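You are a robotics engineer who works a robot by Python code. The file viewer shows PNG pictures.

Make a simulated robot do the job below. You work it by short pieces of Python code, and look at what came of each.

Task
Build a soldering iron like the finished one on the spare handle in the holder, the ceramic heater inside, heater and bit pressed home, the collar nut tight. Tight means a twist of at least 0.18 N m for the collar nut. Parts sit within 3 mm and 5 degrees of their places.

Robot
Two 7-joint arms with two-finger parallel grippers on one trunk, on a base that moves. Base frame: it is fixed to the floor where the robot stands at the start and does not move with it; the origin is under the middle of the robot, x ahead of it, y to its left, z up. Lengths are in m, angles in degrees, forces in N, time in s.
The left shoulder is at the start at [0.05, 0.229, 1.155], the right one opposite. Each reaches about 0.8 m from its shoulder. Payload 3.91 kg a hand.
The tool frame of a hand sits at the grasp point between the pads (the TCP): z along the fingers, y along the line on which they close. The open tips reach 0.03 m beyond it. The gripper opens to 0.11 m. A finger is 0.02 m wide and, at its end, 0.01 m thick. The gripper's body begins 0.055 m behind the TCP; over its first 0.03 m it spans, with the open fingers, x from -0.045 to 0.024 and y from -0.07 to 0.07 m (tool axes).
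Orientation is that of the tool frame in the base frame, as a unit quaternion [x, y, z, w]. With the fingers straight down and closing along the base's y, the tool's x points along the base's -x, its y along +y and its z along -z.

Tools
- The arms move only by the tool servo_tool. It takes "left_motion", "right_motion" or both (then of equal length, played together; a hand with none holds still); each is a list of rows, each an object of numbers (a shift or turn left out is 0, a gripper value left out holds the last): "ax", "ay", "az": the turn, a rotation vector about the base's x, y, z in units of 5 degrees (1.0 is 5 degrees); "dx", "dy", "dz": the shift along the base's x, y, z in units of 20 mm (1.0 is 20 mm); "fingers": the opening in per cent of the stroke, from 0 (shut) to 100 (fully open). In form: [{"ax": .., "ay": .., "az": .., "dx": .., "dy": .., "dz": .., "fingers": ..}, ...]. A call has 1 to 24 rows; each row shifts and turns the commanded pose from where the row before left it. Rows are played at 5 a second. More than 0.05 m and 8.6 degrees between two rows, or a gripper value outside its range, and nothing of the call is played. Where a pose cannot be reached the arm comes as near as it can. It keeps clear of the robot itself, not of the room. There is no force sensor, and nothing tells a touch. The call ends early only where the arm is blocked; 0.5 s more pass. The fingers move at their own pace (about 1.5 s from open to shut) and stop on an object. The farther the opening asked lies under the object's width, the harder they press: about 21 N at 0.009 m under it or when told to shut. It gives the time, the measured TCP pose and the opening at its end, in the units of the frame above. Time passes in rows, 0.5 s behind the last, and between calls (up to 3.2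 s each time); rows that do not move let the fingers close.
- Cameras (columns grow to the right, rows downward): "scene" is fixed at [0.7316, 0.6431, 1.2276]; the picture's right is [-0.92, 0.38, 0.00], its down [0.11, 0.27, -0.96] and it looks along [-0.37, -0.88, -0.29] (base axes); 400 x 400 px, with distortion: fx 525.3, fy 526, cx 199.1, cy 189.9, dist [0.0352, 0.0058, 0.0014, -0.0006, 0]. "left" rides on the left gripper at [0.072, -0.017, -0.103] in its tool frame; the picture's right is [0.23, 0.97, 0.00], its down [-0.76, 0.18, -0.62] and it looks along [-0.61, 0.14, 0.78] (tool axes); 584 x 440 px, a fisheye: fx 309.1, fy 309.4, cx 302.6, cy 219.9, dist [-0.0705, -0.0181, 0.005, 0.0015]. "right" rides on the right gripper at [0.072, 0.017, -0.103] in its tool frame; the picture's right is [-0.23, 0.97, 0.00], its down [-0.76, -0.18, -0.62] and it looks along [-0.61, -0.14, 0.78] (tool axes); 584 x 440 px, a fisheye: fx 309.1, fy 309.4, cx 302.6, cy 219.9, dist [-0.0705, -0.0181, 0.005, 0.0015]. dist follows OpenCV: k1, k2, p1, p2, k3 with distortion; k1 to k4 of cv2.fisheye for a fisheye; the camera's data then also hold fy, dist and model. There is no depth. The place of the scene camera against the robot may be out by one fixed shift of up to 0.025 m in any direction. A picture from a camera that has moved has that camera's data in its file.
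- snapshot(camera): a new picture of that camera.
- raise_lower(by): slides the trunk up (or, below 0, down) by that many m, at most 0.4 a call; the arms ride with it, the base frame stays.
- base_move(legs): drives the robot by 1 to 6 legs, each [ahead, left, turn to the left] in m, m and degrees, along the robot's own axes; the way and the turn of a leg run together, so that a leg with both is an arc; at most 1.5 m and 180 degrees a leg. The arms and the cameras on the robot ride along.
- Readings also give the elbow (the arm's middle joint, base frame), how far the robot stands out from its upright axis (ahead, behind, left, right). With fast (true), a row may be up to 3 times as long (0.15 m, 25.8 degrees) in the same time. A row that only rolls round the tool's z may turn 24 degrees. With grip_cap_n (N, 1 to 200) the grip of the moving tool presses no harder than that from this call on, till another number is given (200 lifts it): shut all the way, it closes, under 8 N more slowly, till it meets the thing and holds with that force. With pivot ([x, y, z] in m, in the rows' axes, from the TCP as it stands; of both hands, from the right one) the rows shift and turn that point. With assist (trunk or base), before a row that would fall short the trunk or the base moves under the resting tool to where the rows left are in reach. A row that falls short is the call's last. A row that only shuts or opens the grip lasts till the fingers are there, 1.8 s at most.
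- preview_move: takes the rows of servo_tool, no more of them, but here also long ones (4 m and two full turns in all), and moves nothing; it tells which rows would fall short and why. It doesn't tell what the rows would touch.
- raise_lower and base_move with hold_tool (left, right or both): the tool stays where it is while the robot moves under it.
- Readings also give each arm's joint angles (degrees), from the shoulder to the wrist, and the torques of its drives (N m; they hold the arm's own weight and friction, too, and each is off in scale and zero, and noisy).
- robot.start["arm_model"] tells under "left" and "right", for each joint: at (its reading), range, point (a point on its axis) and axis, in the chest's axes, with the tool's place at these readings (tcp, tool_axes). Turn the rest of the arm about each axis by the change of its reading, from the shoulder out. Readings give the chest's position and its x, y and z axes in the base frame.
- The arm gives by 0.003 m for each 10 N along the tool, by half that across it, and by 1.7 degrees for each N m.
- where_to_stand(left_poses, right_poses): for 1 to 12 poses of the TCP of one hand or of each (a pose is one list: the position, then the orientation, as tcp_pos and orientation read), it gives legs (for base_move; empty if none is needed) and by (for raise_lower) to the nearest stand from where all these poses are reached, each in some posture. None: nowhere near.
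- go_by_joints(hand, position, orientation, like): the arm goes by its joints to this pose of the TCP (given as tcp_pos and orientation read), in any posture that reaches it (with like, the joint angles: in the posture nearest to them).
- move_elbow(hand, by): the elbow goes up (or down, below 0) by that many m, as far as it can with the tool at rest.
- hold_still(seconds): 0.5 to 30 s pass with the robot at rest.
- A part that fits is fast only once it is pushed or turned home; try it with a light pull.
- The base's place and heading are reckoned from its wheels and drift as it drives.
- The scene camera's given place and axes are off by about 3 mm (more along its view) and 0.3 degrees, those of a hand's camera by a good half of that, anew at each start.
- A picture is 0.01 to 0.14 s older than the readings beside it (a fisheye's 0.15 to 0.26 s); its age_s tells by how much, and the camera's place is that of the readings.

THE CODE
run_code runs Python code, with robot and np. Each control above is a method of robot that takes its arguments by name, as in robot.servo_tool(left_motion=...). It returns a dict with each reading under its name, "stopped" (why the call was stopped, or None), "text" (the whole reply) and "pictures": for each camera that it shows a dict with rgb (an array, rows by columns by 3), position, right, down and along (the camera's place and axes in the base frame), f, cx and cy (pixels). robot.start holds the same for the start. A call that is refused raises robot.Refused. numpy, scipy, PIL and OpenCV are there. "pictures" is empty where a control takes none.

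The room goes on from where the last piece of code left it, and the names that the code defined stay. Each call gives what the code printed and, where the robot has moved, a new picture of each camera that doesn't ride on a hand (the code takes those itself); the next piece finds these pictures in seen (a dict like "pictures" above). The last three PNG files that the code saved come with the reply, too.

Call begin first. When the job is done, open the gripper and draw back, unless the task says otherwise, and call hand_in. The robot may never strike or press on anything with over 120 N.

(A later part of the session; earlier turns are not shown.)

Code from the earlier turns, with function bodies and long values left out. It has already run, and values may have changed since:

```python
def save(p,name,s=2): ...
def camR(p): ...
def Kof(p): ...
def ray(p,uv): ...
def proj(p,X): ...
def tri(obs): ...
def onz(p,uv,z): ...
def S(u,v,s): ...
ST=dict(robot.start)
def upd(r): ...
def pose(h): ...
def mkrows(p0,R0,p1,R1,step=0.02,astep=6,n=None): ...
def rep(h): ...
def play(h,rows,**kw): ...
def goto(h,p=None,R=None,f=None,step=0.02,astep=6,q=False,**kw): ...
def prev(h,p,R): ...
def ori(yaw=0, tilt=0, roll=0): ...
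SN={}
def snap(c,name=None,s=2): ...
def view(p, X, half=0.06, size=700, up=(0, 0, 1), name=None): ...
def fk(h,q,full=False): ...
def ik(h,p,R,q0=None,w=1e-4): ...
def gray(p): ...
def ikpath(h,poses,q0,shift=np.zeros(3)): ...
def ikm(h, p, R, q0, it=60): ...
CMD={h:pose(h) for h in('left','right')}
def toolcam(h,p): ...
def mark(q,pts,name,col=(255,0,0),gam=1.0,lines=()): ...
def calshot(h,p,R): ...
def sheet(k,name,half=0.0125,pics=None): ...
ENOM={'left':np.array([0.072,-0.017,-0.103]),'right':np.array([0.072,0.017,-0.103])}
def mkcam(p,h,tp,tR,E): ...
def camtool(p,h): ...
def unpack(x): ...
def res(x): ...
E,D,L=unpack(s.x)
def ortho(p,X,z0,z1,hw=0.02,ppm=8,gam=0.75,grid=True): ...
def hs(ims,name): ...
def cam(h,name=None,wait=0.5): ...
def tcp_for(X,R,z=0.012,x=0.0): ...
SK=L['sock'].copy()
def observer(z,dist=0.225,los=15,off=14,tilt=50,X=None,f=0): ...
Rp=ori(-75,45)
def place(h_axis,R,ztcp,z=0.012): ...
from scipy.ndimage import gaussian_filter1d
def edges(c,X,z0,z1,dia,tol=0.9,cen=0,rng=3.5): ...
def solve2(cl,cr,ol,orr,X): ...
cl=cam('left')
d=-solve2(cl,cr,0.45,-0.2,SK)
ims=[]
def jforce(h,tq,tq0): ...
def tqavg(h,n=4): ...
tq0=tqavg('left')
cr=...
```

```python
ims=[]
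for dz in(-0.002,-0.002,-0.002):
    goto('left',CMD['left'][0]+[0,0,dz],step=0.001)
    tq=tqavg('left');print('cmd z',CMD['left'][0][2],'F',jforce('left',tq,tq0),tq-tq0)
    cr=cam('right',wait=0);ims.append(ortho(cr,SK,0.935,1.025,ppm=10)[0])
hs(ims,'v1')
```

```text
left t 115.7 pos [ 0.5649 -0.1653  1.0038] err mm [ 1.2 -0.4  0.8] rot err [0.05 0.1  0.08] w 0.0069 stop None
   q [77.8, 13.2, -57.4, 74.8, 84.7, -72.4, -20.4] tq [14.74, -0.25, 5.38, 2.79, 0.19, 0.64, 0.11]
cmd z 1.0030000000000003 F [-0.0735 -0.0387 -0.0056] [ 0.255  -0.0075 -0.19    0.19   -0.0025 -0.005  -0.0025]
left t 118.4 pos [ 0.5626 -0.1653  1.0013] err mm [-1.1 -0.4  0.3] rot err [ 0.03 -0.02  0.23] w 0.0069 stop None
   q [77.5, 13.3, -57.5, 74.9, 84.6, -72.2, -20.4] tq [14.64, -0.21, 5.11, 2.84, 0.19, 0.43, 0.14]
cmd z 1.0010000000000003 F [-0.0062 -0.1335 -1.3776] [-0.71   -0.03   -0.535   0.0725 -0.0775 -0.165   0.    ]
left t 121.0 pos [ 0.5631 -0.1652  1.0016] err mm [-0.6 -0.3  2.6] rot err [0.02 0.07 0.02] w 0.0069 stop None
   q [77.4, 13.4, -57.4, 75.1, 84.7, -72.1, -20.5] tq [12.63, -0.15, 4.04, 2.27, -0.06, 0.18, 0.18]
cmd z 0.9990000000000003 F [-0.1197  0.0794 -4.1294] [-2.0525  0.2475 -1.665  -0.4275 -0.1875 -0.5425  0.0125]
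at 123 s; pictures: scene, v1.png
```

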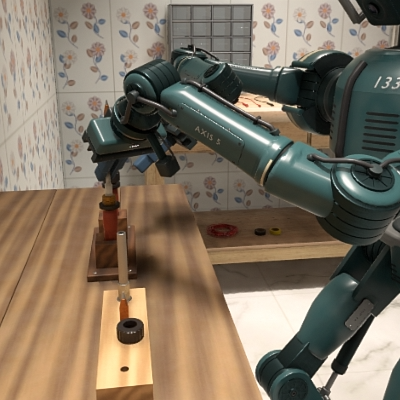

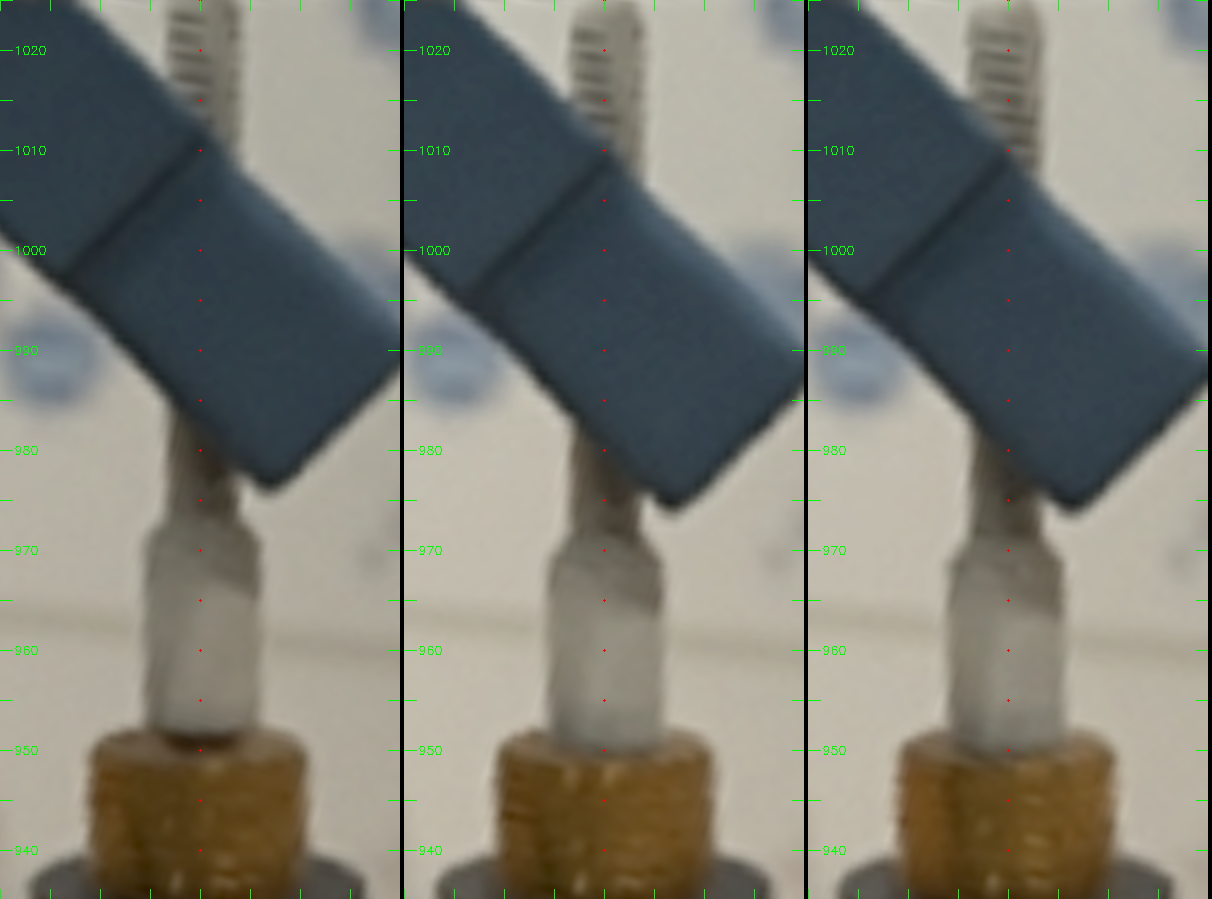

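```python
ims=[]
for i in range(6):
    goto('left',CMD['left'][0]+[0,0,-0.0015],step=0.001,q=True)
    tq=tqavg('left',3);F=jforce('left',tq,tq0);print('cmd z %.4f'%CMD['left'][0][2],'F',F,pose('left')[0],ST['left_gripper_width'])
    cr=cam('right',wait=0);ims.append(ortho(cr,SK,0.935,1.025,hw=0.015,ppm=8)[0])
    if F[2]<-15 or np.hypot(F[0],F[1])>4: break
hs(ims,'v1')
```

```text
cmd z 0.9975 F [-0.2778  0.0697 -5.5827] [ 0.5626 -0.1652  1.0015] 0.0069
cmd z 0.9960 F [ 0.0896 -0.0528 -8.2602] [ 0.5628 -0.1654  1.0012] 0.007
cmd z 0.9945 F [-0.0052  0.5141 -8.4188] [ 0.5636 -0.1643  1.    ] 0.0068
cmd z 0.9930 F [-0.338   0.1606 -8.5681] [ 0.5637 -0.1656  0.9988] 0.0074
cmd z 0.9915 F [ 0.1602 -0.1031 -8.5264] [ 0.5629 -0.1666  0.9976] 0.0073
cmd z 0.9900 F [ 0.4415  0.0611 -8.321 ] [ 0.5642 -0.1649  0.9969] 0.0071
at 136 s; pictures: scene, v1.png
```

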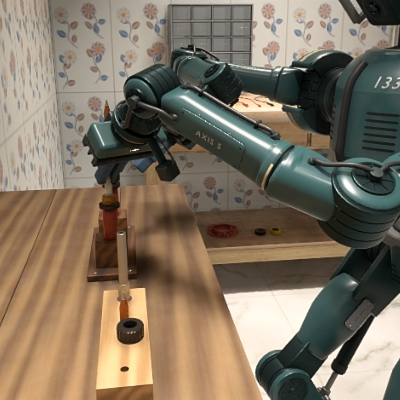

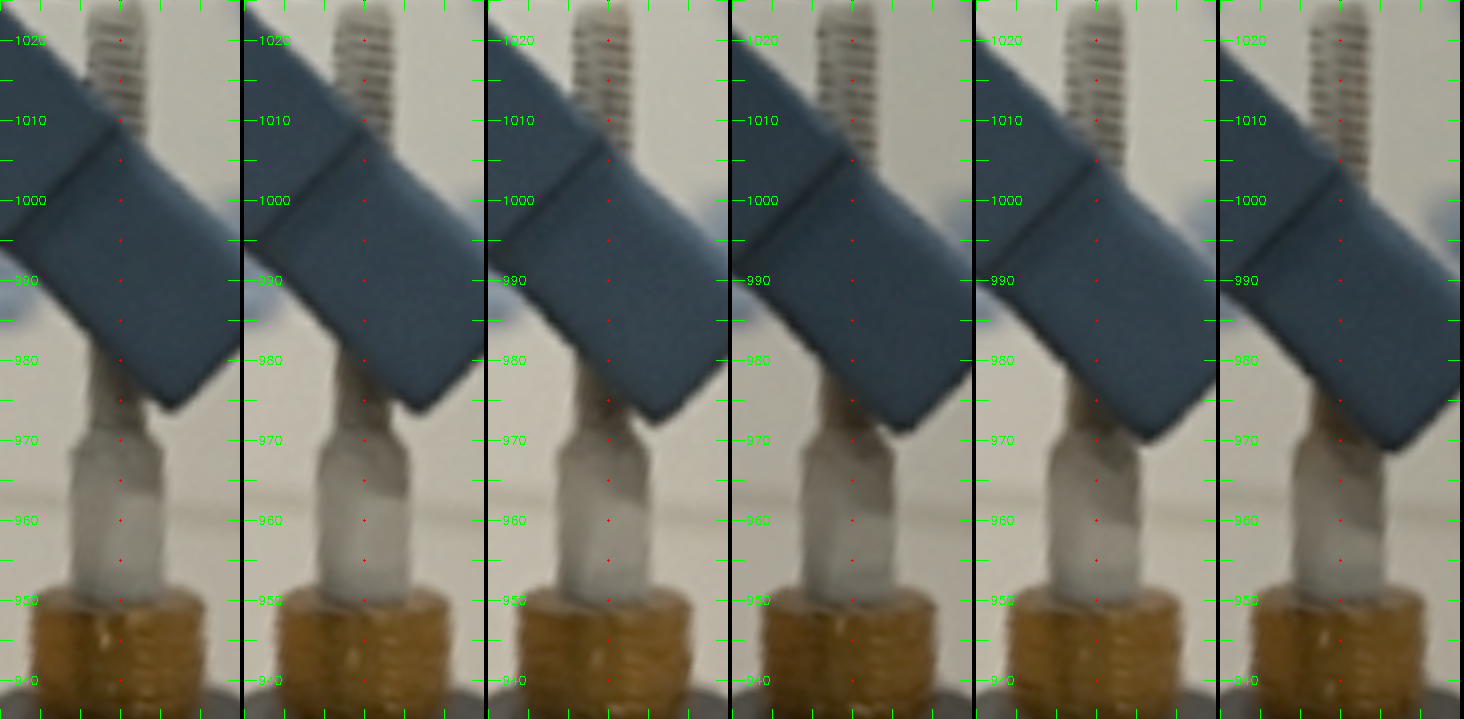

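```python
ims=[]
for i in range(8):
    goto('left',CMD['left'][0]+[0,0,-0.0015],step=0.001,q=True)
    tq=tqavg('left',3);F=jforce('left',tq,tq0);print('cmd z %.4f'%CMD['left'][0][2],'F',F,pose('left')[0],ST['left_gripper_width'])
    cr=cam('right',wait=0);ims.append(ortho(cr,SK,0.935,1.025,hw=0.015,ppm=7)[0])
    if F[2]<-15 or np.hypot(F[0],F[1])>3 or ST['left_gripper_width']>0.010: break
hs(ims,'v1')
```

```text
cmd z 0.9885 F [-0.006  -0.0464 -8.5812] [ 0.5642 -0.1655  0.9957] 0.0071
cmd z 0.9870 F [ 0.1057 -0.0755 -8.5541] [ 0.5639 -0.1661  0.9946] 0.0072
cmd z 0.9855 F [ -0.3529   0.3904 -10.7617] [ 0.5634 -0.1658  0.9943] 0.0069
cmd z 0.9840 F [ -0.2702   1.0214 -12.2641] [ 0.5636 -0.1647  0.9942] 0.007
cmd z 0.9825 F [ -0.207    0.9712 -13.828 ] [ 0.5638 -0.1649  0.9939] 0.007
cmd z 0.9810 F [ -0.263    1.2332 -15.0919] [ 0.5635 -0.1651  0.9928] 0.007
at 148 s; pictures: scene, v1.png
```

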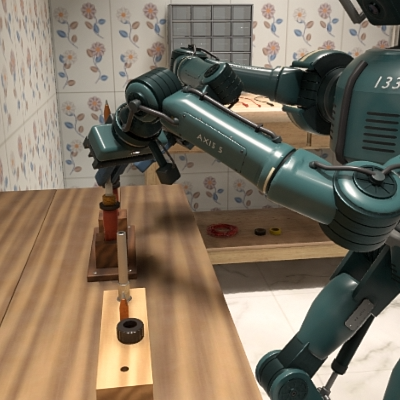

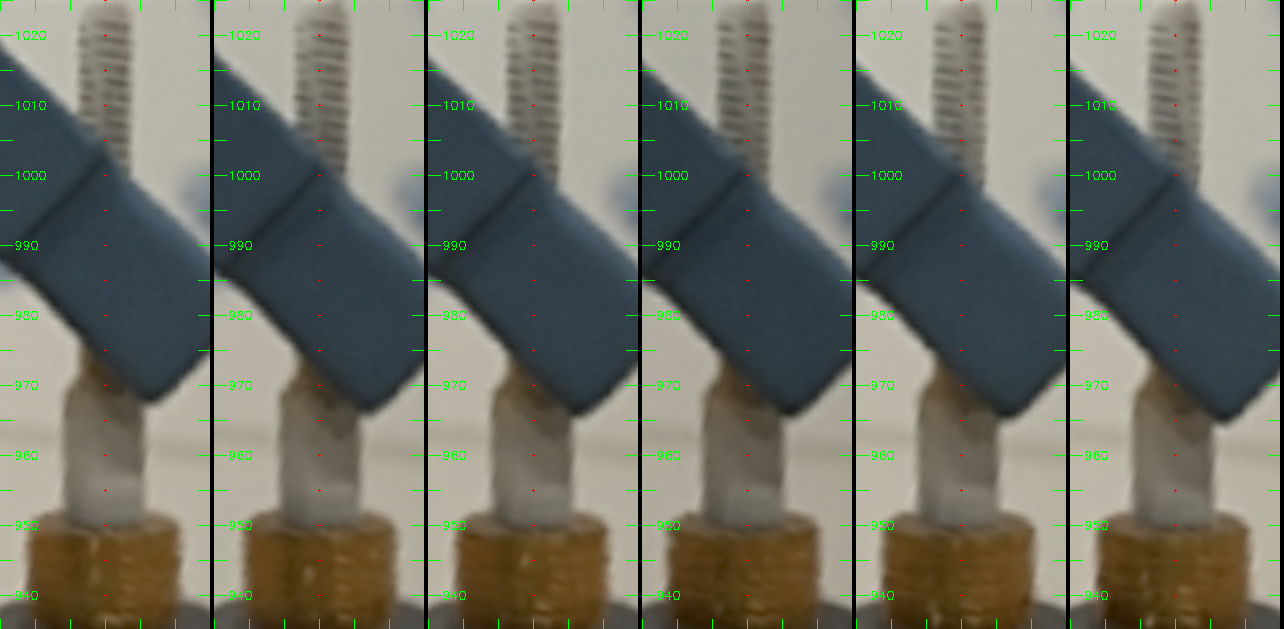

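```python
ims=[]
for z in(0.992,0.9945,0.996,0.9975):
    goto('left',CMD['left'][0]*[1,1,0]+[0,0,z],step=0.002,q=True)
    tq=tqavg('left',3);F=jforce('left',tq,tq0);print('cmd z %.4f'%CMD['left'][0][2],'F',F,pose('left')[0],ST['left_gripper_width'])
    cr=cam('right',wait=0);ims.append(ortho(cr,SK,0.915,1.03,hw=0.02,ppm=8)[0])
    if F[2]>2.0: break
hs(ims,'v1')
```

```text
cmd z 0.9920 F [-0.3005  0.7726  0.8261] [ 0.5631 -0.166   0.9933] 0.0071
cmd z 0.9945 F [-0.1547  0.429   0.4447] [ 0.5642 -0.1653  0.9959] 0.0071
cmd z 0.9960 F [-0.434   1.0575  0.3818] [ 0.5653 -0.1651  0.998 ] 0.007
cmd z 0.9975 F [-0.2288  0.5432  0.751 ] [ 0.563  -0.1655  0.9994] 0.007
at 158 s; pictures: scene, v1.png
```

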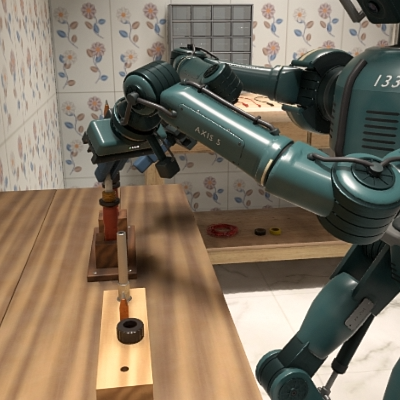

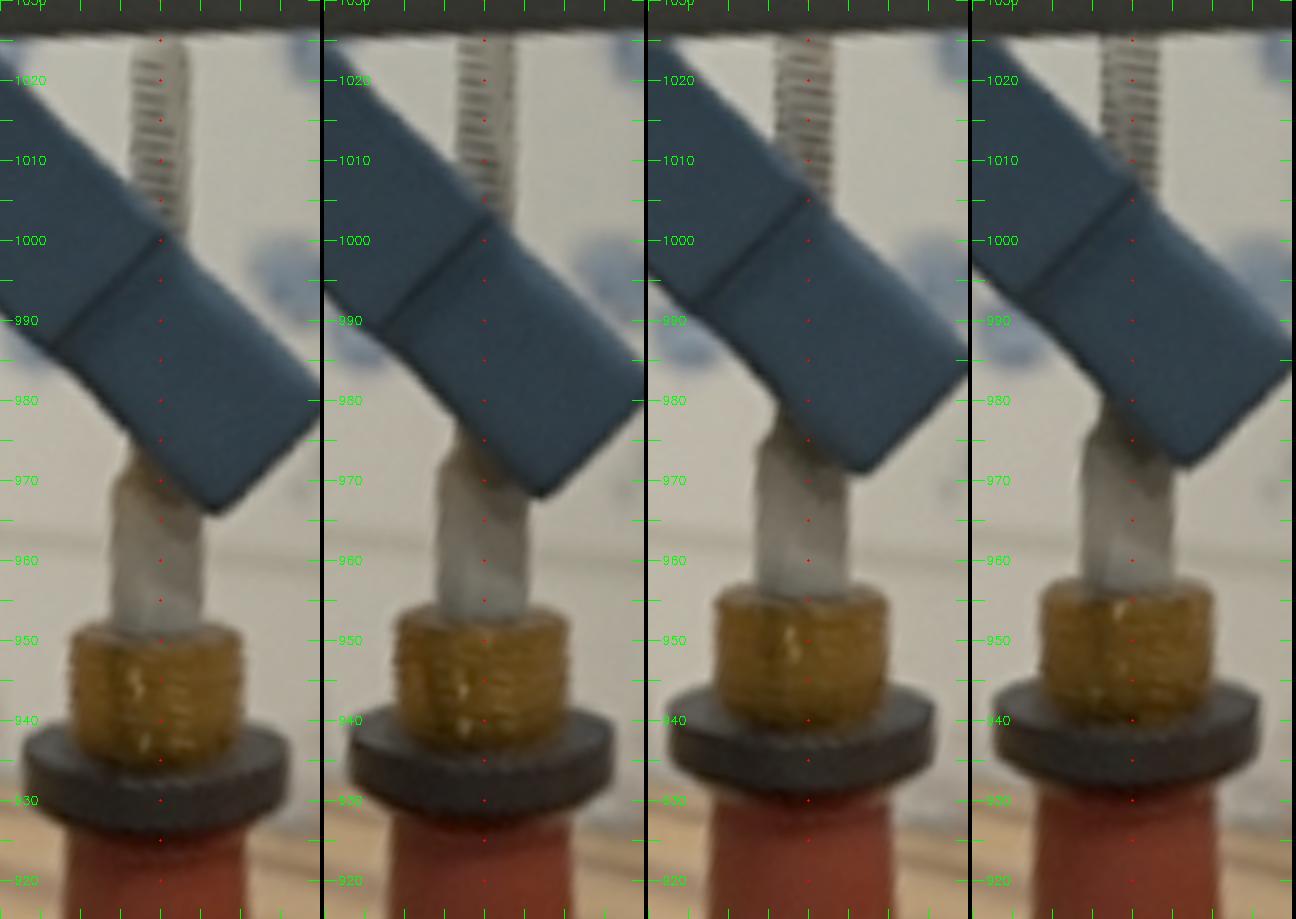

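```python
goto('left',CMD['left'][0]*[1,1,0]+[0,0,0.9895],step=0.001)
print(jforce('left',tqavg('left',3),tq0))
play('left',[dict(fingers=f) for f in (8,12,20,30,30)])
goto('left',CMD['left'][0]-Rp.apply([0,0,0.055]),step=0.008)
cl=cam('left');cr=cam('right',wait=0)
hs([ortho(cl,SK,0.915,1.04)[0],ortho(cr,SK,0.915,1.04)[0]],'v1')
for c in(cl,cr): print('stub',edges(c,SK,0.940,0.947,22)[:2],'collar',edges(c,SK,0.957,0.965,12)[:2],'rod',edges(c,SK,0.975,0.985,7.6)[:2],edges(c,SK,1.01,1.02,7.6)[:2])
```

```text
left t 160.2 pos [ 0.5635 -0.1647  0.9938] err mm [-0.2  0.2  4.3] rot err [0.2  0.12 0.09] w 0.007 stop None
   q [76.5, 13.7, -58.2, 75.4, 84.5, -71.0, -20.8] tq [14.35, 0.11, 5.22, 2.71, 0.13, 0.4, 0.12]
[-0.0084  0.3019 -2.6433]
left t 165.4 pos [ 0.5547 -0.1269  1.0293] err mm [1.1 0.5 0.9] rot err [-0.02  0.02  0.11] w 0.0329 stop None
   q [78.4, 19.0, -54.9, 80.2, 87.7, -75.8, -19.7] tq [15.31, -0.42, 5.48, 1.93, 0.24, 0.52, 0.1]
stub (np.float64(0.2), np.float64(21.9)) collar (np.float64(0.15), np.float64(11.9)) rod (np.float64(0.03), np.float64(7.15)) (np.float64(-0.35), np.float64(6.7))
stub (np.float64(-1.0), np.float64(21.9)) collar (np.float64(-1.15), np.float64(12.1)) rod (np.float64(-0.62), np.float64(6.75)) (np.float64(-0.25), np.float64(6.7))
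at 166 s; pictures: scene, v1.png
```

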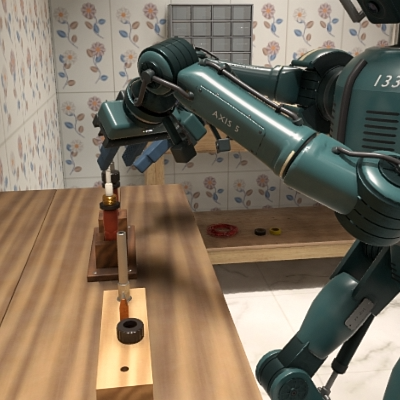

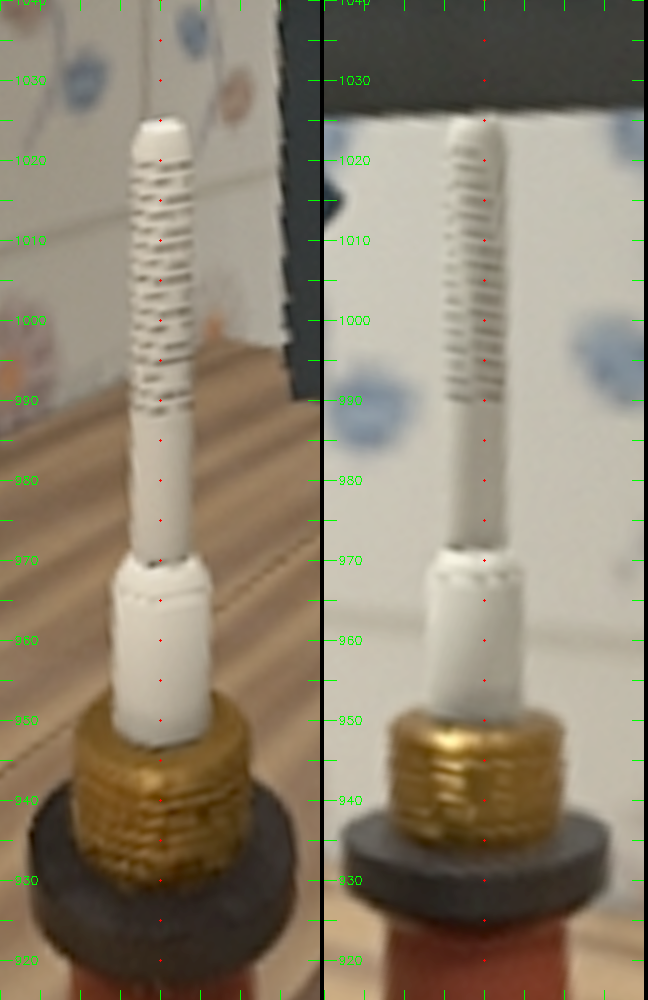

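```python
errs=[]
def g2(*a,**k):
    ok=goto(*a,**k,q=True);e=(pose(a[0])[0]-CMD[a[0]][0])*1e3;errs.append(e);print('err',np.round(e,1),ST[a[0]+'_joint angles'],ST['stopped']);return ok
g2('left',CMD['left'][0]+[-0.02,0.03,0.03])
Rs=ori(-25,45);G=np.array([L['sleeve'][0],L['sleeve'][1],0.897]);T=tcp_for(G,Rs)
g2('left',T-Rs.apply([0,0,0.07])+[0,0,0.08],Rs,f=35)
g2('left',T-Rs.apply([0,0,0.05]))
c=cam('left')
g2('left',T,step=0.008)
c2=cam('left')
print(np.mean(errs,0))
hs([ortho(c,L['sleeve'],0.83,0.955,0.025)[0],ortho(c2,L['sleeve'],0.83,0.955,0.025)[0]],'v1')
for cc in(c,c2): print(edges(cc,L['sleeve'],0.88,0.89,12)[:2],edges(cc,L['sleeve'],0.915,0.925,12)[:2])
```

```text
err [1.5 1.3 1.6] [79.7, 23.9, -52.0, 86.3, 90.5, -79.5, -16.9] None
err [ 0.7 -0.4  2.9] [78.1, 40.6, -56.7, 110.8, 61.1, -81.8, 37.6] None
err [-0.1 -0.1  2.3] [67.7, 41.4, -62.3, 110.4, 50.6, -71.2, 38.5] None
err [-0.2  1.2  1.6] [65.5, 36.5, -64.4, 101.7, 47.0, -66.2, 36.0] None
[0.4822 0.5065 2.1001]
(np.float64(0.65), np.float64(12.3)) (np.float64(0.65), np.float64(12.2))
(np.float64(0.58), np.float64(12.35)) (np.float64(0.53), np.float64(12.25))
at 173 s; pictures: scene, v1.png
```

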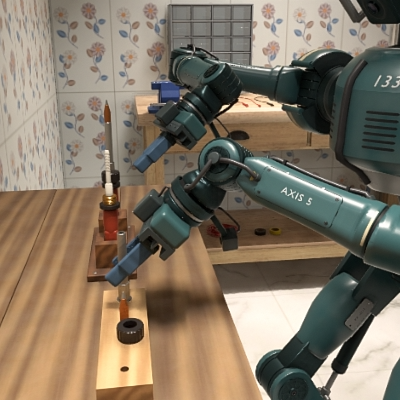

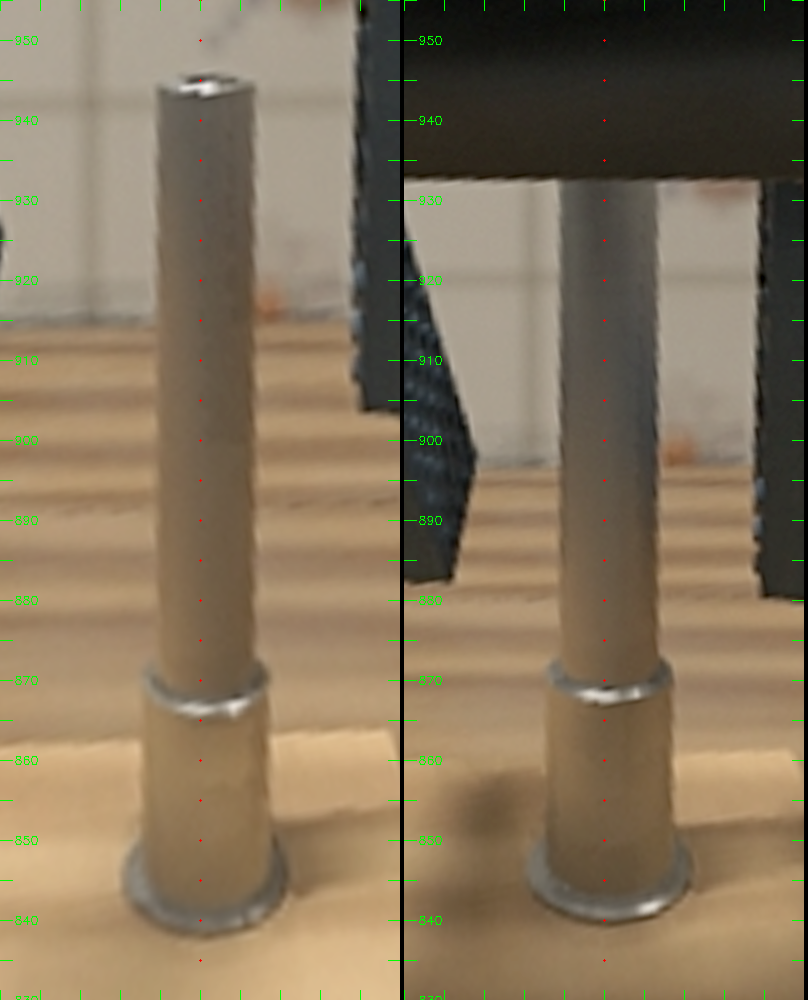

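```python
def tooly(c,X,z0,z1,dia):
    o,w,r=edges(c,X,z0,z1,dia);Xp=np.array([X[0],X[1],(z0+z1)/2])+r*o*1e-3
    return np.round(c['tool'][1].inv().apply(Xp-c['tool'][0])*1e3,2),w
print('heater open',tooly(SN['h1'],L['heater'],0.852,0.858,12),'held',tooly(SN['h2'],L['heater'],0.852,0.858,12),tooly(SN['h4'],L['heater'],0.89,0.896,12))
ty=tooly(c2,L['sleeve'],0.88,0.89,12);print('sleeve',ty)
CMD['left']=(CMD['left'][0]+np.array([0.4,0.5,2.0])*1e-3,CMD['left'][1])
Y0=tooly(SN['h4'],L['heater'],0.89,0.896,12)[0][1]
goto('left',CMD['left'][0]+Rs.apply([0,(ty[0][1]-Y0)*1e-3,0])+[0,0,-0.002])
c2=cam('left');print('sleeve',tooly(c2,L['sleeve'],0.88,0.89,12))
```

```text
heater open (array([24.3 ,  0.34, 35.54]), np.float64(11.9)) held (array([24.35,  0.84, 35.5 ]), np.float64(11.85)) (array([23.92,  0.93, 36.01]), np.float64(11.95))
sleeve (array([ 8.9 , -0.73, 21.54]), np.float64(12.35))
left t 173.7 pos [ 0.5789 -0.0091  0.9048] err mm [-0.5 -0.2 -0.7] rot err [ 0.16 -0.18  0.09] w 0.0389 stop None
   q [65.4, 36.3, -64.5, 101.7, 46.7, -66.2, 36.3] tq [12.51, 0.25, 5.53, 2.59, -0.55, 0.4, 0.18]
sleeve (array([ 8.11,  0.54, 20.56]), np.float64(12.3))
at 174 s; pictures: scene
```

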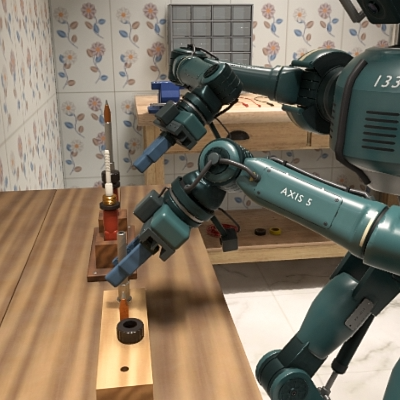

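```python
play('left',[dict(fingers=f) for f in (24,17,13,11,8,4,0)]);rep('left')
c=cam('left');tq0=tqavg('left',2)
goto('left',CMD['left'][0]+[0,0,0.012],step=0.003)
c2=cam('left');print(jforce('left',tqavg('left',2),tq0))
goto('left',CMD['left'][0]+[0,0,0.03],step=0.005)
c3=cam('left')
hs([ortho(cc,L['sleeve'],0.83,0.955,0.025)[0] for cc in(c,c2,c3)],'v1')
print(tooly(c,L['sleeve'],0.852,0.86,15.6),tooly(c3,L['sleeve'],0.895,0.905,15.6))
```

```text
left t 176.2 pos [ 0.5787 -0.0092  0.9046] err mm [-0.7 -0.3 -0.9] rot err [ 0.16 -0.18  0.09] w 0.0119 stop None
   q [65.4, 36.3, -64.5, 101.7, 46.6, -66.2, 36.3] tq [12.8, 0.84, 5.93, 2.29, -0.4, 0.47, 0.13]
left t 178.8 pos [ 0.5794 -0.0083  0.9173] err mm [ 0.   0.6 -0.2] rot err [ 0.16 -0.18  0.09] w 0.0118 stop None
   q [66.4, 36.2, -63.8, 102.0, 47.8, -67.4, 36.0] tq [13.31, 0.2, 6.27, 2.47, -0.41, 0.38, 0.07]
[-0.1193  0.1109  0.4758]
left t 181.8 pos [ 0.5785 -0.0088  0.9472] err mm [-0.9  0.1 -0.3] rot err [ 0.16 -0.18  0.09] w 0.0118 stop None
   q [69.4, 35.7, -62.2, 102.2, 50.5, -70.8, 35.4] tq [13.14, 0.16, 6.26, 1.76, -0.4, 0.46, 0.08]
(array([28.71,  0.68, 41.04]), np.float64(15.95)) (array([27.11,  0.75, 39.73]), np.float64(16.0))
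at 182 s; pictures: scene, v1.png
```

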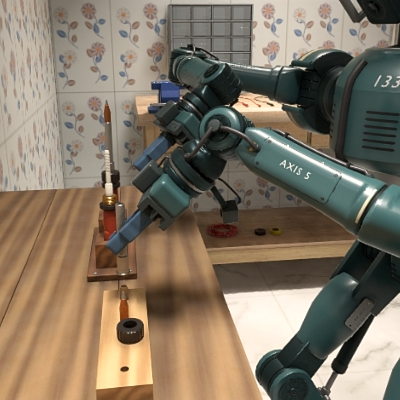

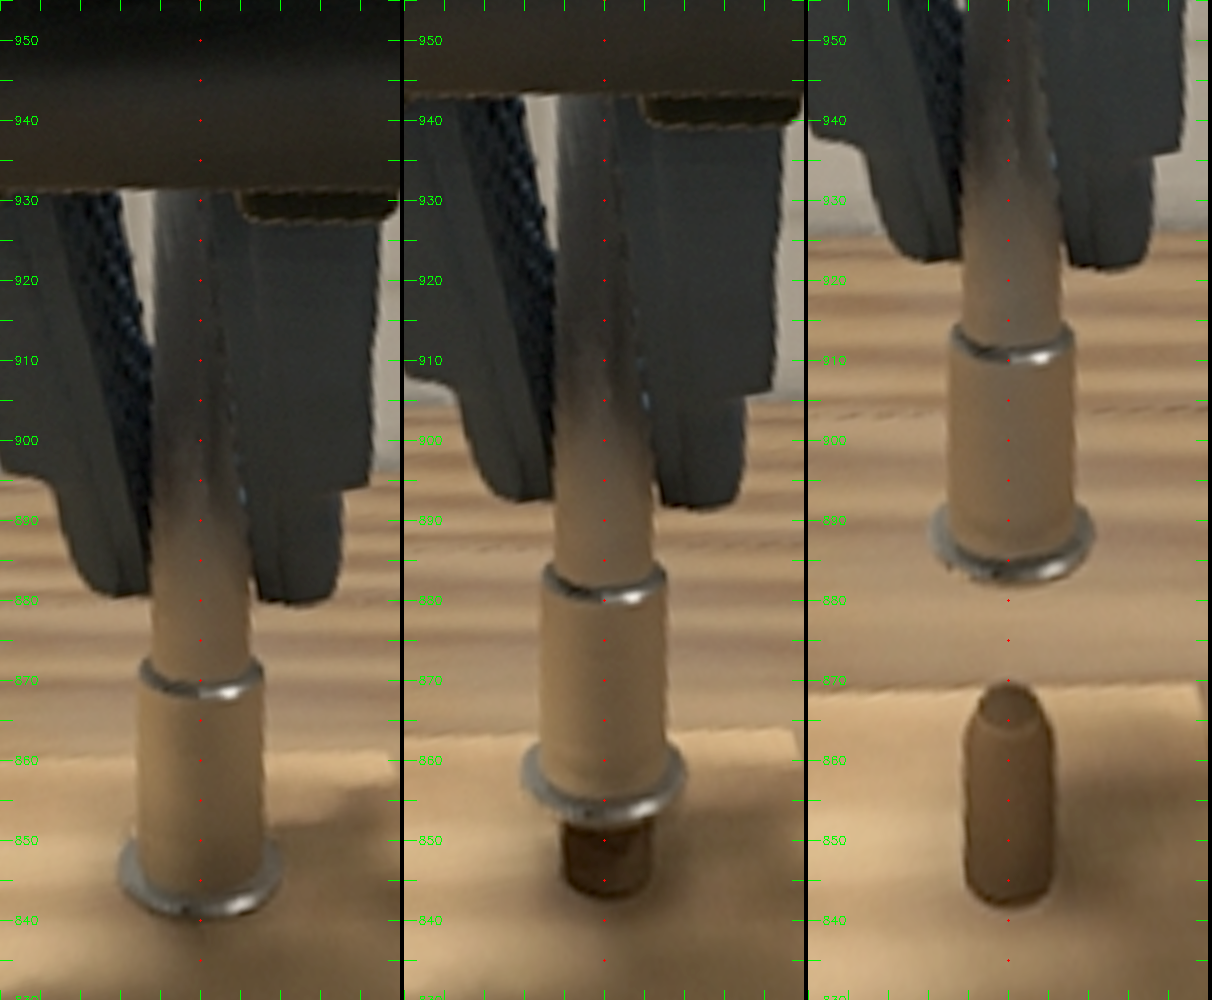

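```python
observer(1.05)
goto('left',CMD['left'][0]*[1,1,0]+[0,0,1.115],q=True)
goto('left',place(SK+[0,-0.0008,0],Rp,1.115),Rp,q=True)
goto('left',CMD['left'][0]*[1,1,0]+[0,0,1.09],step=0.008)
cl=cam('left');cr=cam('right',wait=0)
hs([ortho(cl,SK,0.96,1.085)[0],ortho(cr,SK,0.96,1.085)[0]],'v1')
for c in(cl,cr): print('heater',edges(c,SK,0.957,0.965,12)[:2],edges(c,SK,1.005,1.018,7.6,0.5)[:2],'sleeve',edges(c,SK,1.036,1.042,15.8)[:2],edges(c,SK,1.046,1.052,15.8)[:2],edges(c,SK,1.058,1.064,12)[:2])
```

```text
right t 183.3 pos [ 0.4727 -0.2423  1.0392] err mm [-0.7  2.2  0.3] rot err [0.08 0.1  0.18] w 0.0001 stop None
   q [106.8, 44.5, -89.8, 127.6, -122.7, 85.6, -96.5] tq [10.77, -1.24, 5.72, -1.98, -0.72, 0.01, -0.02]
left t 189.1 pos [ 0.5627 -0.1639  1.0904] err mm [-0.4  0.1  0.4] rot err [ 0.07 -0.05  0.15] w 0.0118 stop None
   q [87.7, 10.2, -53.6, 68.8, 88.4, -79.9, -18.9] tq [15.32, -0.31, 5.09, 1.98, 0.2, 0.55, 0.11]
heater (np.float64(-0.08), np.float64(12.15)) (np.float64(-0.07), np.float64(7.55)) sleeve (np.float64(-0.63), np.float64(15.85)) (np.float64(-0.72), np.float64(16.25)) (np.float64(-0.4), np.float64(12.3))
heater (np.float64(-0.77), np.float64(11.85)) (np.float64(-0.8), np.float64(7.6)) sleeve (np.float64(-0.6), np.float64(15.8)) (np.float64(-0.62), np.float64(15.75)) (np.float64(-0.62), np.float64(11.95))
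at 190 s; pictures: scene, v1.png
```

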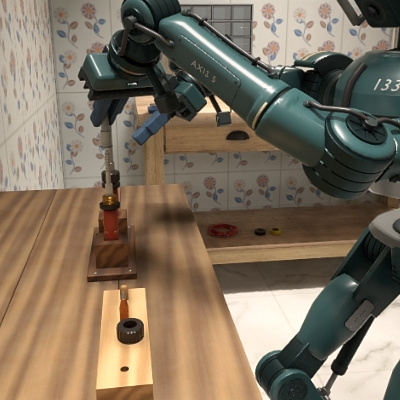

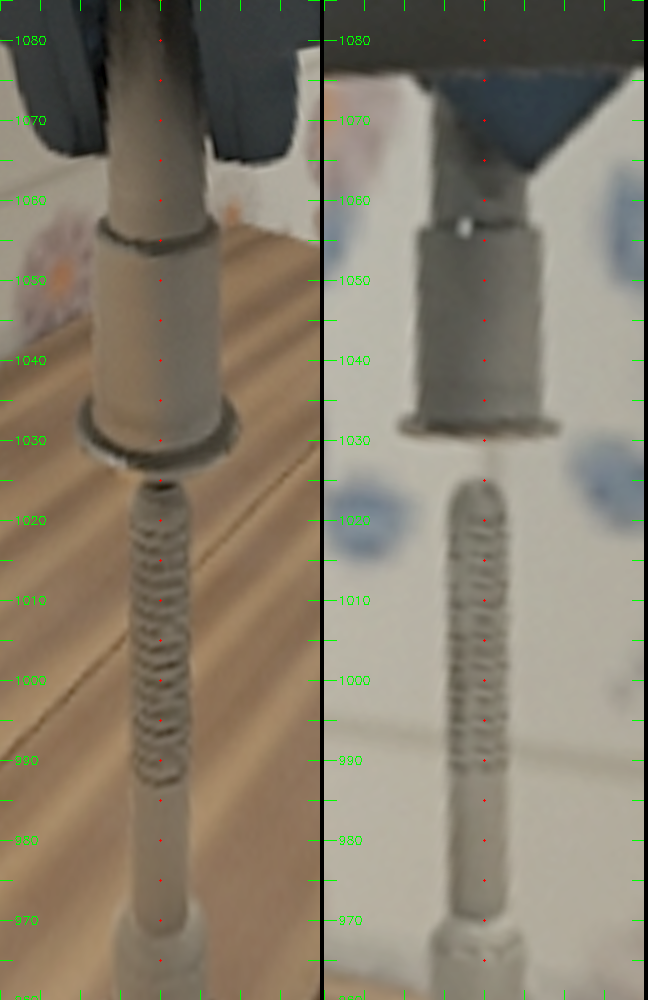

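```python
goto('left',CMD['left'][0]-solve2(cl,cr,-0.5,0.2,SK),q=True)
tq0=tqavg('left',3);ims=[]
def lower(zs,lim=1.5,step=0.002,zr=(0.93,1.085),n=2):
    for z in zs:
        goto('left',CMD['left'][0]*[1,1,0]+[0,0,z],step=step,q=True)
        F=jforce('left',tqavg('left',n),tq0);print('cmd z %.4f'%z,'F',np.round(F,2),np.round((pose('left')[0]-CMD['left'][0])*1e3,1),ST['left_gripper_width'])
        if F[2]<-lim or np.hypot(F[0],F[1])>2.5: return False
    return True
ok=lower([1.08,1.064,1.060,1.056,1.05,1.036])
cl=cam('left');cr=cam('right',wait=0)
hs([ortho(cl,SK,0.93,1.055)[0],ortho(cr,SK,0.93,1.055)[0]],'v1')
for c in(cl,cr): print('heater',edges(c,SK,0.957,0.965,12)[:2],'stub',edges(c,SK,0.940,0.947,22)[:2],'sleeve',edges(c,SK,0.983,0.995,15.8)[:2])
```

```text
cmd z 1.0800 F [-0.3   0.58  0.8 ] [ 0.6  0.4 -1.1] 0.0118
cmd z 1.0640 F [-0.34  0.31  0.11] [ 0.2  1.4 -0.1] 0.0118
cmd z 1.0600 F [-0.02  0.22  0.22] [ 0.4 -0.3 -0.4] 0.0118
cmd z 1.0560 F [-0.35  0.55  0.66] [0.5 0.8 0.8] 0.0118
cmd z 1.0500 F [-0.38  0.23  0.39] [0.3 1.7 0.4] 0.0118
cmd z 1.0360 F [-0.41  0.36  0.83] [ 0.3 -0.  -0.9] 0.0118
heater (np.float64(-0.02), np.float64(11.65)) stub (np.float64(-0.22), np.float64(22.45)) sleeve (np.float64(0.2), np.float64(15.2))
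heater (np.float64(-0.83), np.float64(11.75)) stub (np.float64(-0.88), np.float64(22.35)) sleeve (np.float64(-0.65), np.float64(15.8))
at 205 s; pictures: scene, v1.png
```

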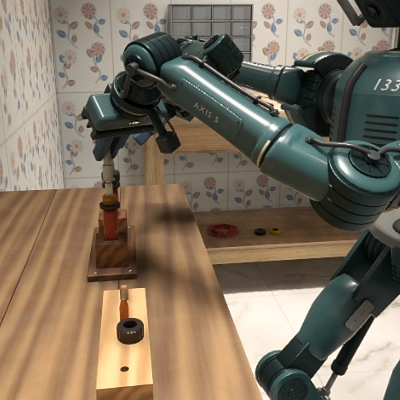

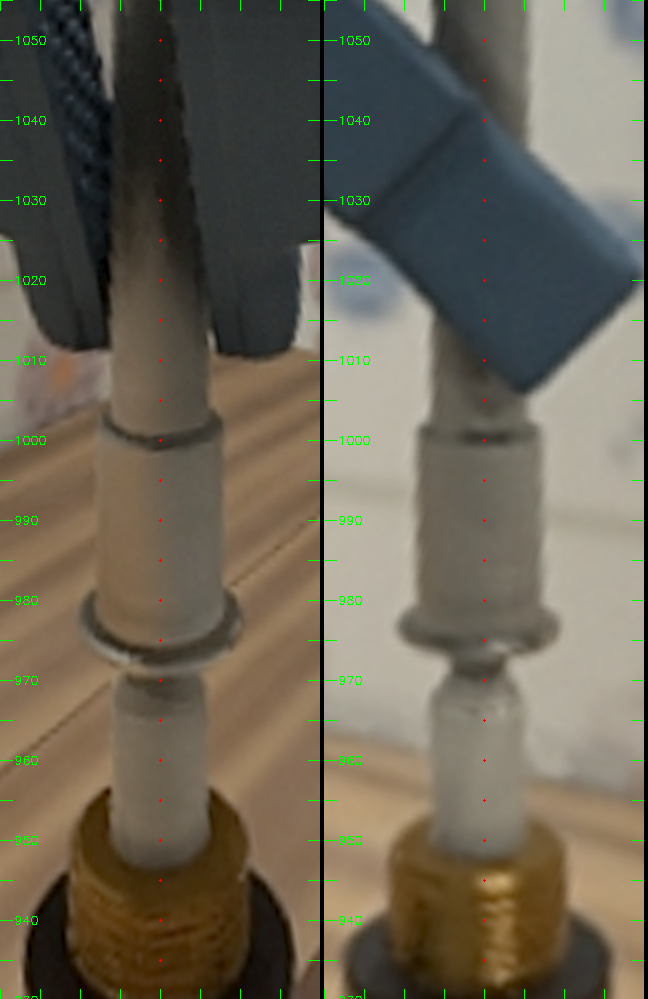

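```python
observer(1.02)
tq0=tqavg('left',3)
ok=lower([1.029,1.025,1.018,1.012,1.0095,1.008,1.0065],lim=3)
cl=cam('left');cr=cam('right',wait=0)
hs([ortho(cl,SK,0.93,1.055)[0],ortho(cr,SK,0.93,1.055)[0]],'v1')
```

```text
right t 205.7 pos [ 0.4735 -0.2428  1.0095] err mm [0.1 1.7 0.6] rot err [ 0.03 -0.05  0.02] w 0.0001 stop None
   q [104.0, 44.8, -91.8, 128.8, -127.0, 84.6, -94.6] tq [10.55, -0.68, 5.4, -1.04, -0.85, -0.07, 0.01]
cmd z 1.0290 F [-0.03 -0.12  0.16] [ 0.3  1.  -0.7] 0.0118
cmd z 1.0250 F [-0.01 -0.1   0.18] [-1.   1.8  0.1] 0.0118
cmd z 1.0180 F [-0.12 -0.14  0.15] [0.4 0.6 0.3] 0.0118
cmd z 1.0120 F [-0.03 -0.41  0.1 ] [ 0.1  0.2 -0.9] 0.0118
cmd z 1.0095 F [-0.12  0.26 -1.45] [-0.6  0.2  0.2] 0.0118
cmd z 1.0080 F [-0.24  0.58 -2.73] [-0.8  0.2  1.6] 0.0118
cmd z 1.0065 F [-0.38  0.41 -5.69] [-1.1  0.4  3.1] 0.0118
at 220 s; pictures: scene, v1.png
```

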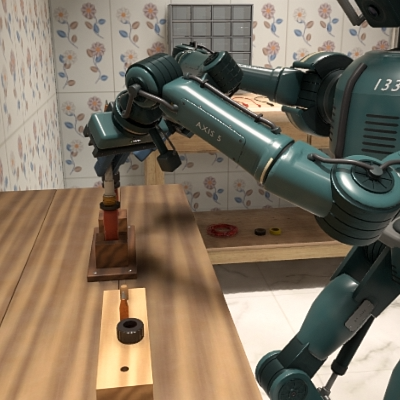

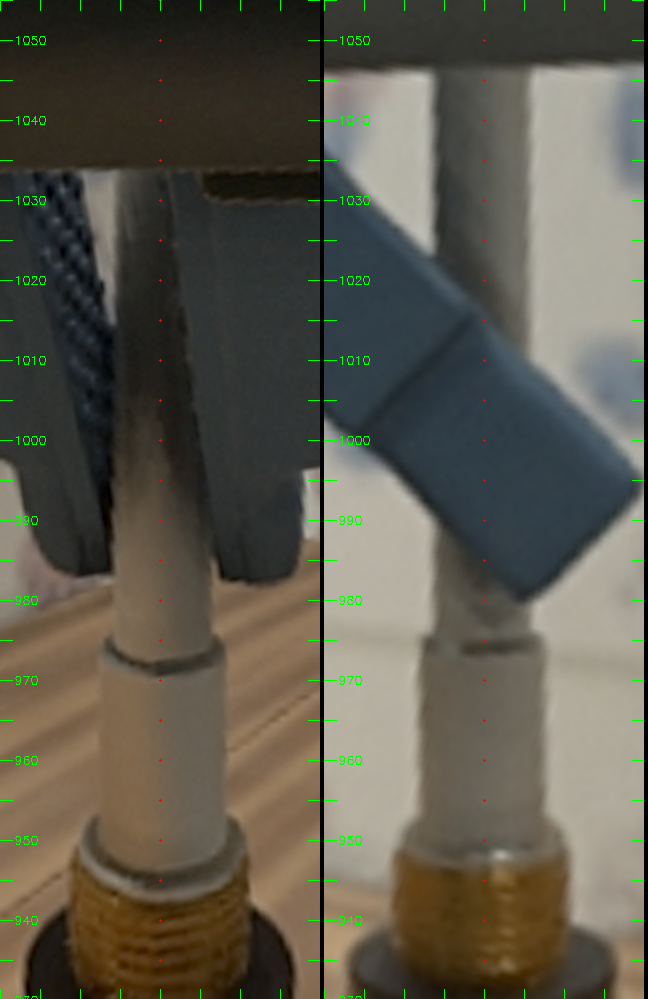

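```python
goto('left',CMD['left'][0]*[1,1,0]+[0,0,1.0095],q=True)
play('left',[dict(fingers=f) for f in (12,16,25,35,45)])
errs=[]
g2('left',CMD['left'][0]-Rp.apply([0,0,0.06]),step=0.008)
cl=cam('left');cr=cam('right',wait=0)
hs([ortho(cl,SK,0.925,1.06)[0],ortho(cr,SK,0.925,1.06)[0]],'v1')
Rn=ori(-60,45);T=place(L['nut'],Rn,0.8752,z=0.020)
g2('left',T+[0,0,0.13],Rn)
g2('left',T+[0,0,0.025])
c=cam('left');print(np.mean(errs,0))
hs([ortho(c,L['nut'],0.825,0.91,0.04)[0]],'v2');print(tooly(c,L['nut'],0.850,0.856,33))
```

```text
err [-0.   1.3 -0.9] [80.3, 18.3, -52.0, 79.7, 87.7, -79.4, -18.6] None
err [-0.1  1.9 -1.3] [70.9, 42.1, -45.2, 79.3, 92.0, -78.3, -30.6] None
err [-0.1 -0.2 -0.5] [58.4, 42.7, -45.7, 80.0, 89.4, -68.5, -37.0] None
[-0.09    0.9774 -0.9088]
(array([23.01,  3.27, 42.75]), np.float64(32.25))
at 230 s; pictures: scene, v1.png, v2.png
```

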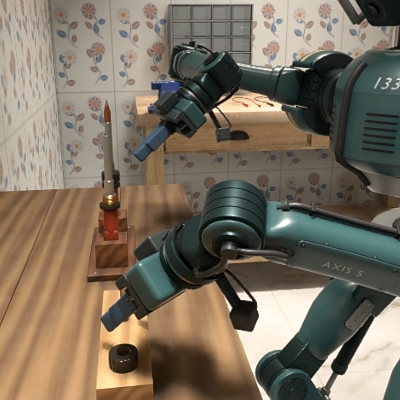

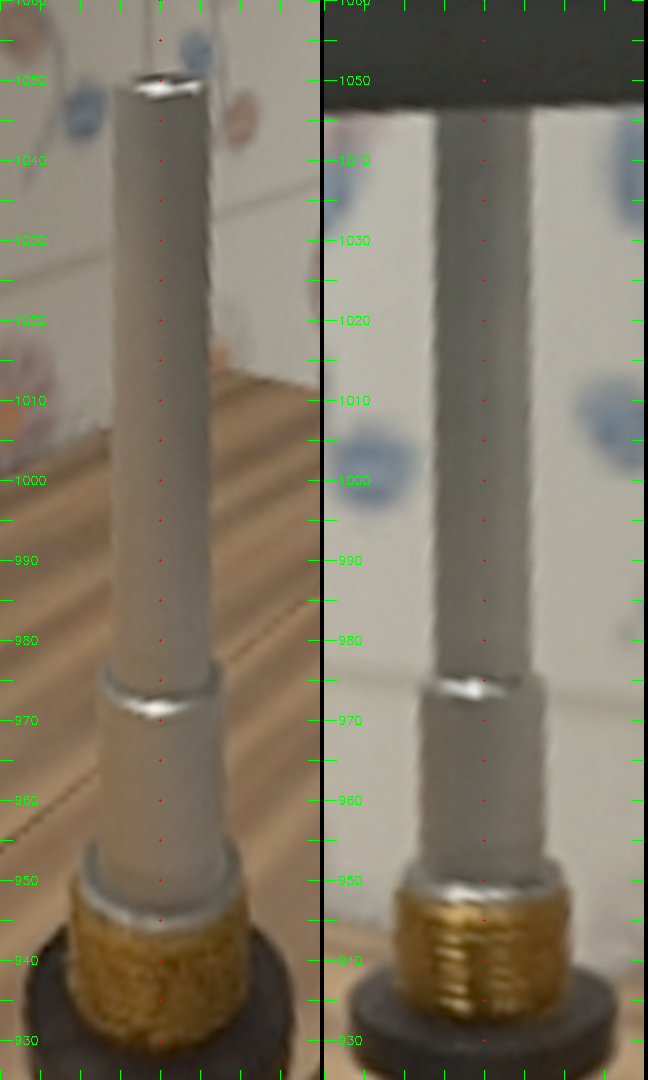

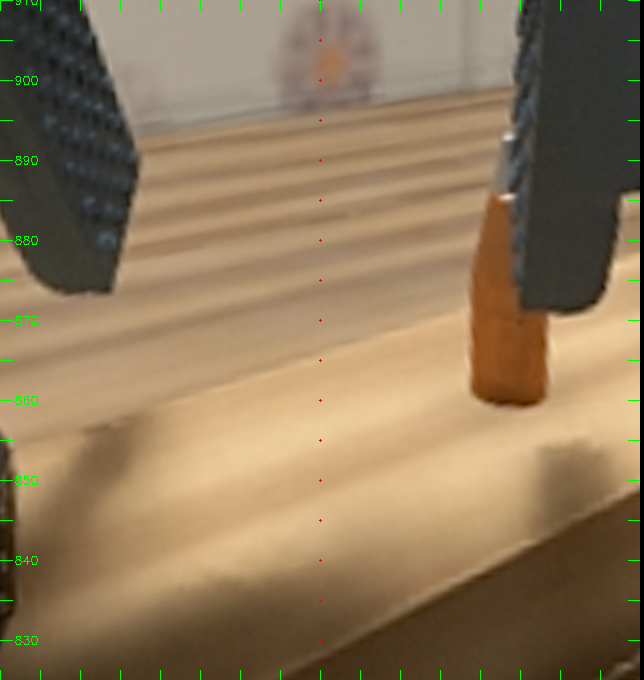

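```python
save(c,'v1.png',1.5)
goto('left',CMD['left'][0]+[0,0,0.06])
goto('left',[0.575,0.16,0.95],ori(-40,40))
c=cam('left','n1');save(c,'v2.png',1.5)
```

```text
left t 230.9 pos [0.5978 0.097  0.9598] err mm [-0.  -0.  -0.4] rot err [-0.11 -0.06 -0.08] w 0.0494 stop None
   q [66.6, 43.3, -46.7, 80.4, 91.7, -73.9, -32.6] tq [13.53, 1.62, 5.53, 2.56, 0.39, 0.44, 0.13]
left t 232.2 pos [0.5754 0.159  0.9509] err mm [ 0.4 -1.   0.9] rot err [-0.03  0.17 -0.12] w 0.0494 stop None
   q [63.3, 54.3, -47.1, 93.0, 81.7, -71.4, -9.9] tq [11.95, 2.73, 6.07, 1.93, 0.18, 0.41, 0.06]
at 233 s; pictures: scene, v1.png, v2.png
```

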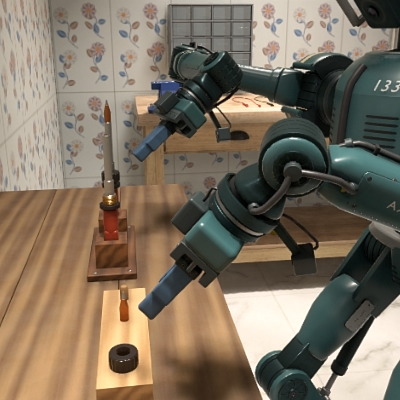

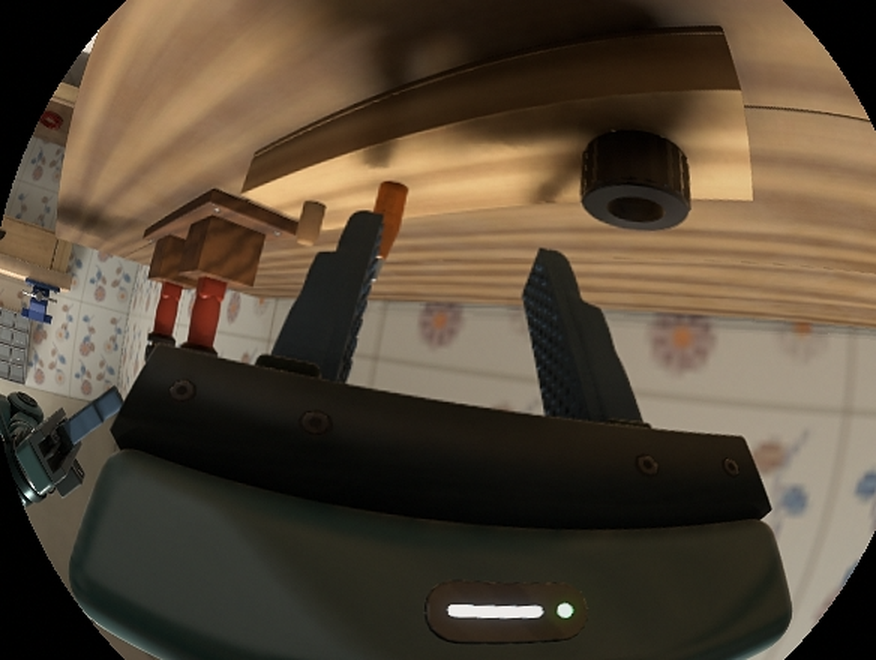

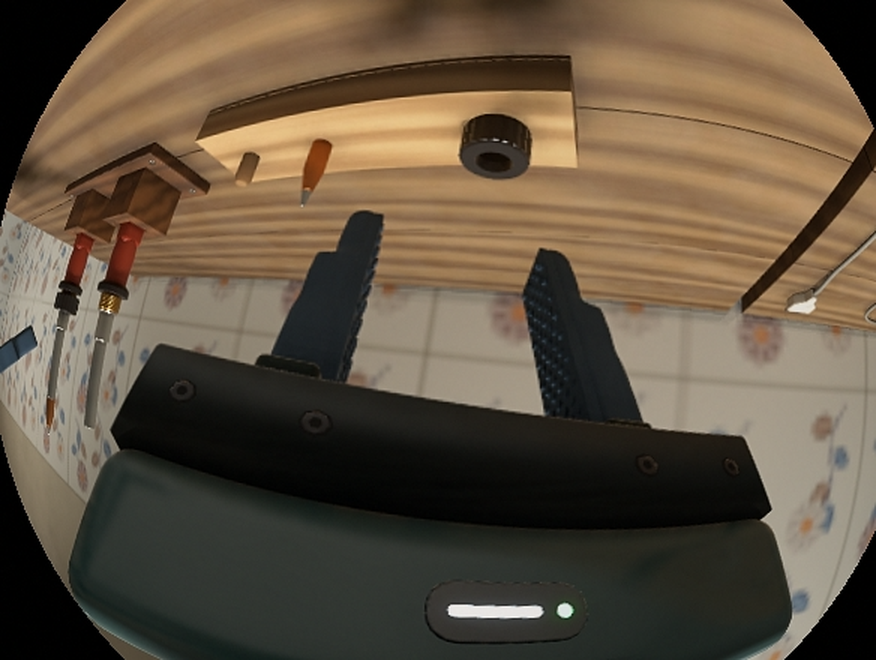

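```python
N=onz(c,S(493,161,1.5),0.8644);print(N)
Rn=ori(-45,45);T=place(N,Rn,0.8752,z=0.020)
goto('left',T+[0,0,0.03],Rn,f=50)
c2=cam('left')
hs([ortho(c,N,0.825,0.91,0.03)[0],ortho(c2,N,0.825,0.91,0.04)[0],ortho(c,L['bit'],0.825,0.91,0.015)[0]],'v2');print(tooly(c2,N,0.850,0.856,33),edges(c,N,0.850,0.856,33)[:2],edges(c2,N,0.850,0.856,33)[:2])
```

```text
[0.6258 0.1361 0.8644]
left t 233.9 pos [0.6162 0.1447 0.9057] err mm [ 0.4 -1.4  0.5] rot err [ 0.02  0.03 -0.2 ] w 0.0546 stop None
   q [59.4, 47.4, -46.8, 81.4, 83.6, -63.4, -24.0] tq [12.9, 3.37, 5.83, 3.14, 0.24, 0.5, 0.11]
(array([27.04,  0.92, 46.61]), np.float64(33.2)) (np.float64(-0.32), np.float64(32.75)) (np.float64(-0.6), np.float64(33.2))
at 234 s; pictures: scene, v2.png
```

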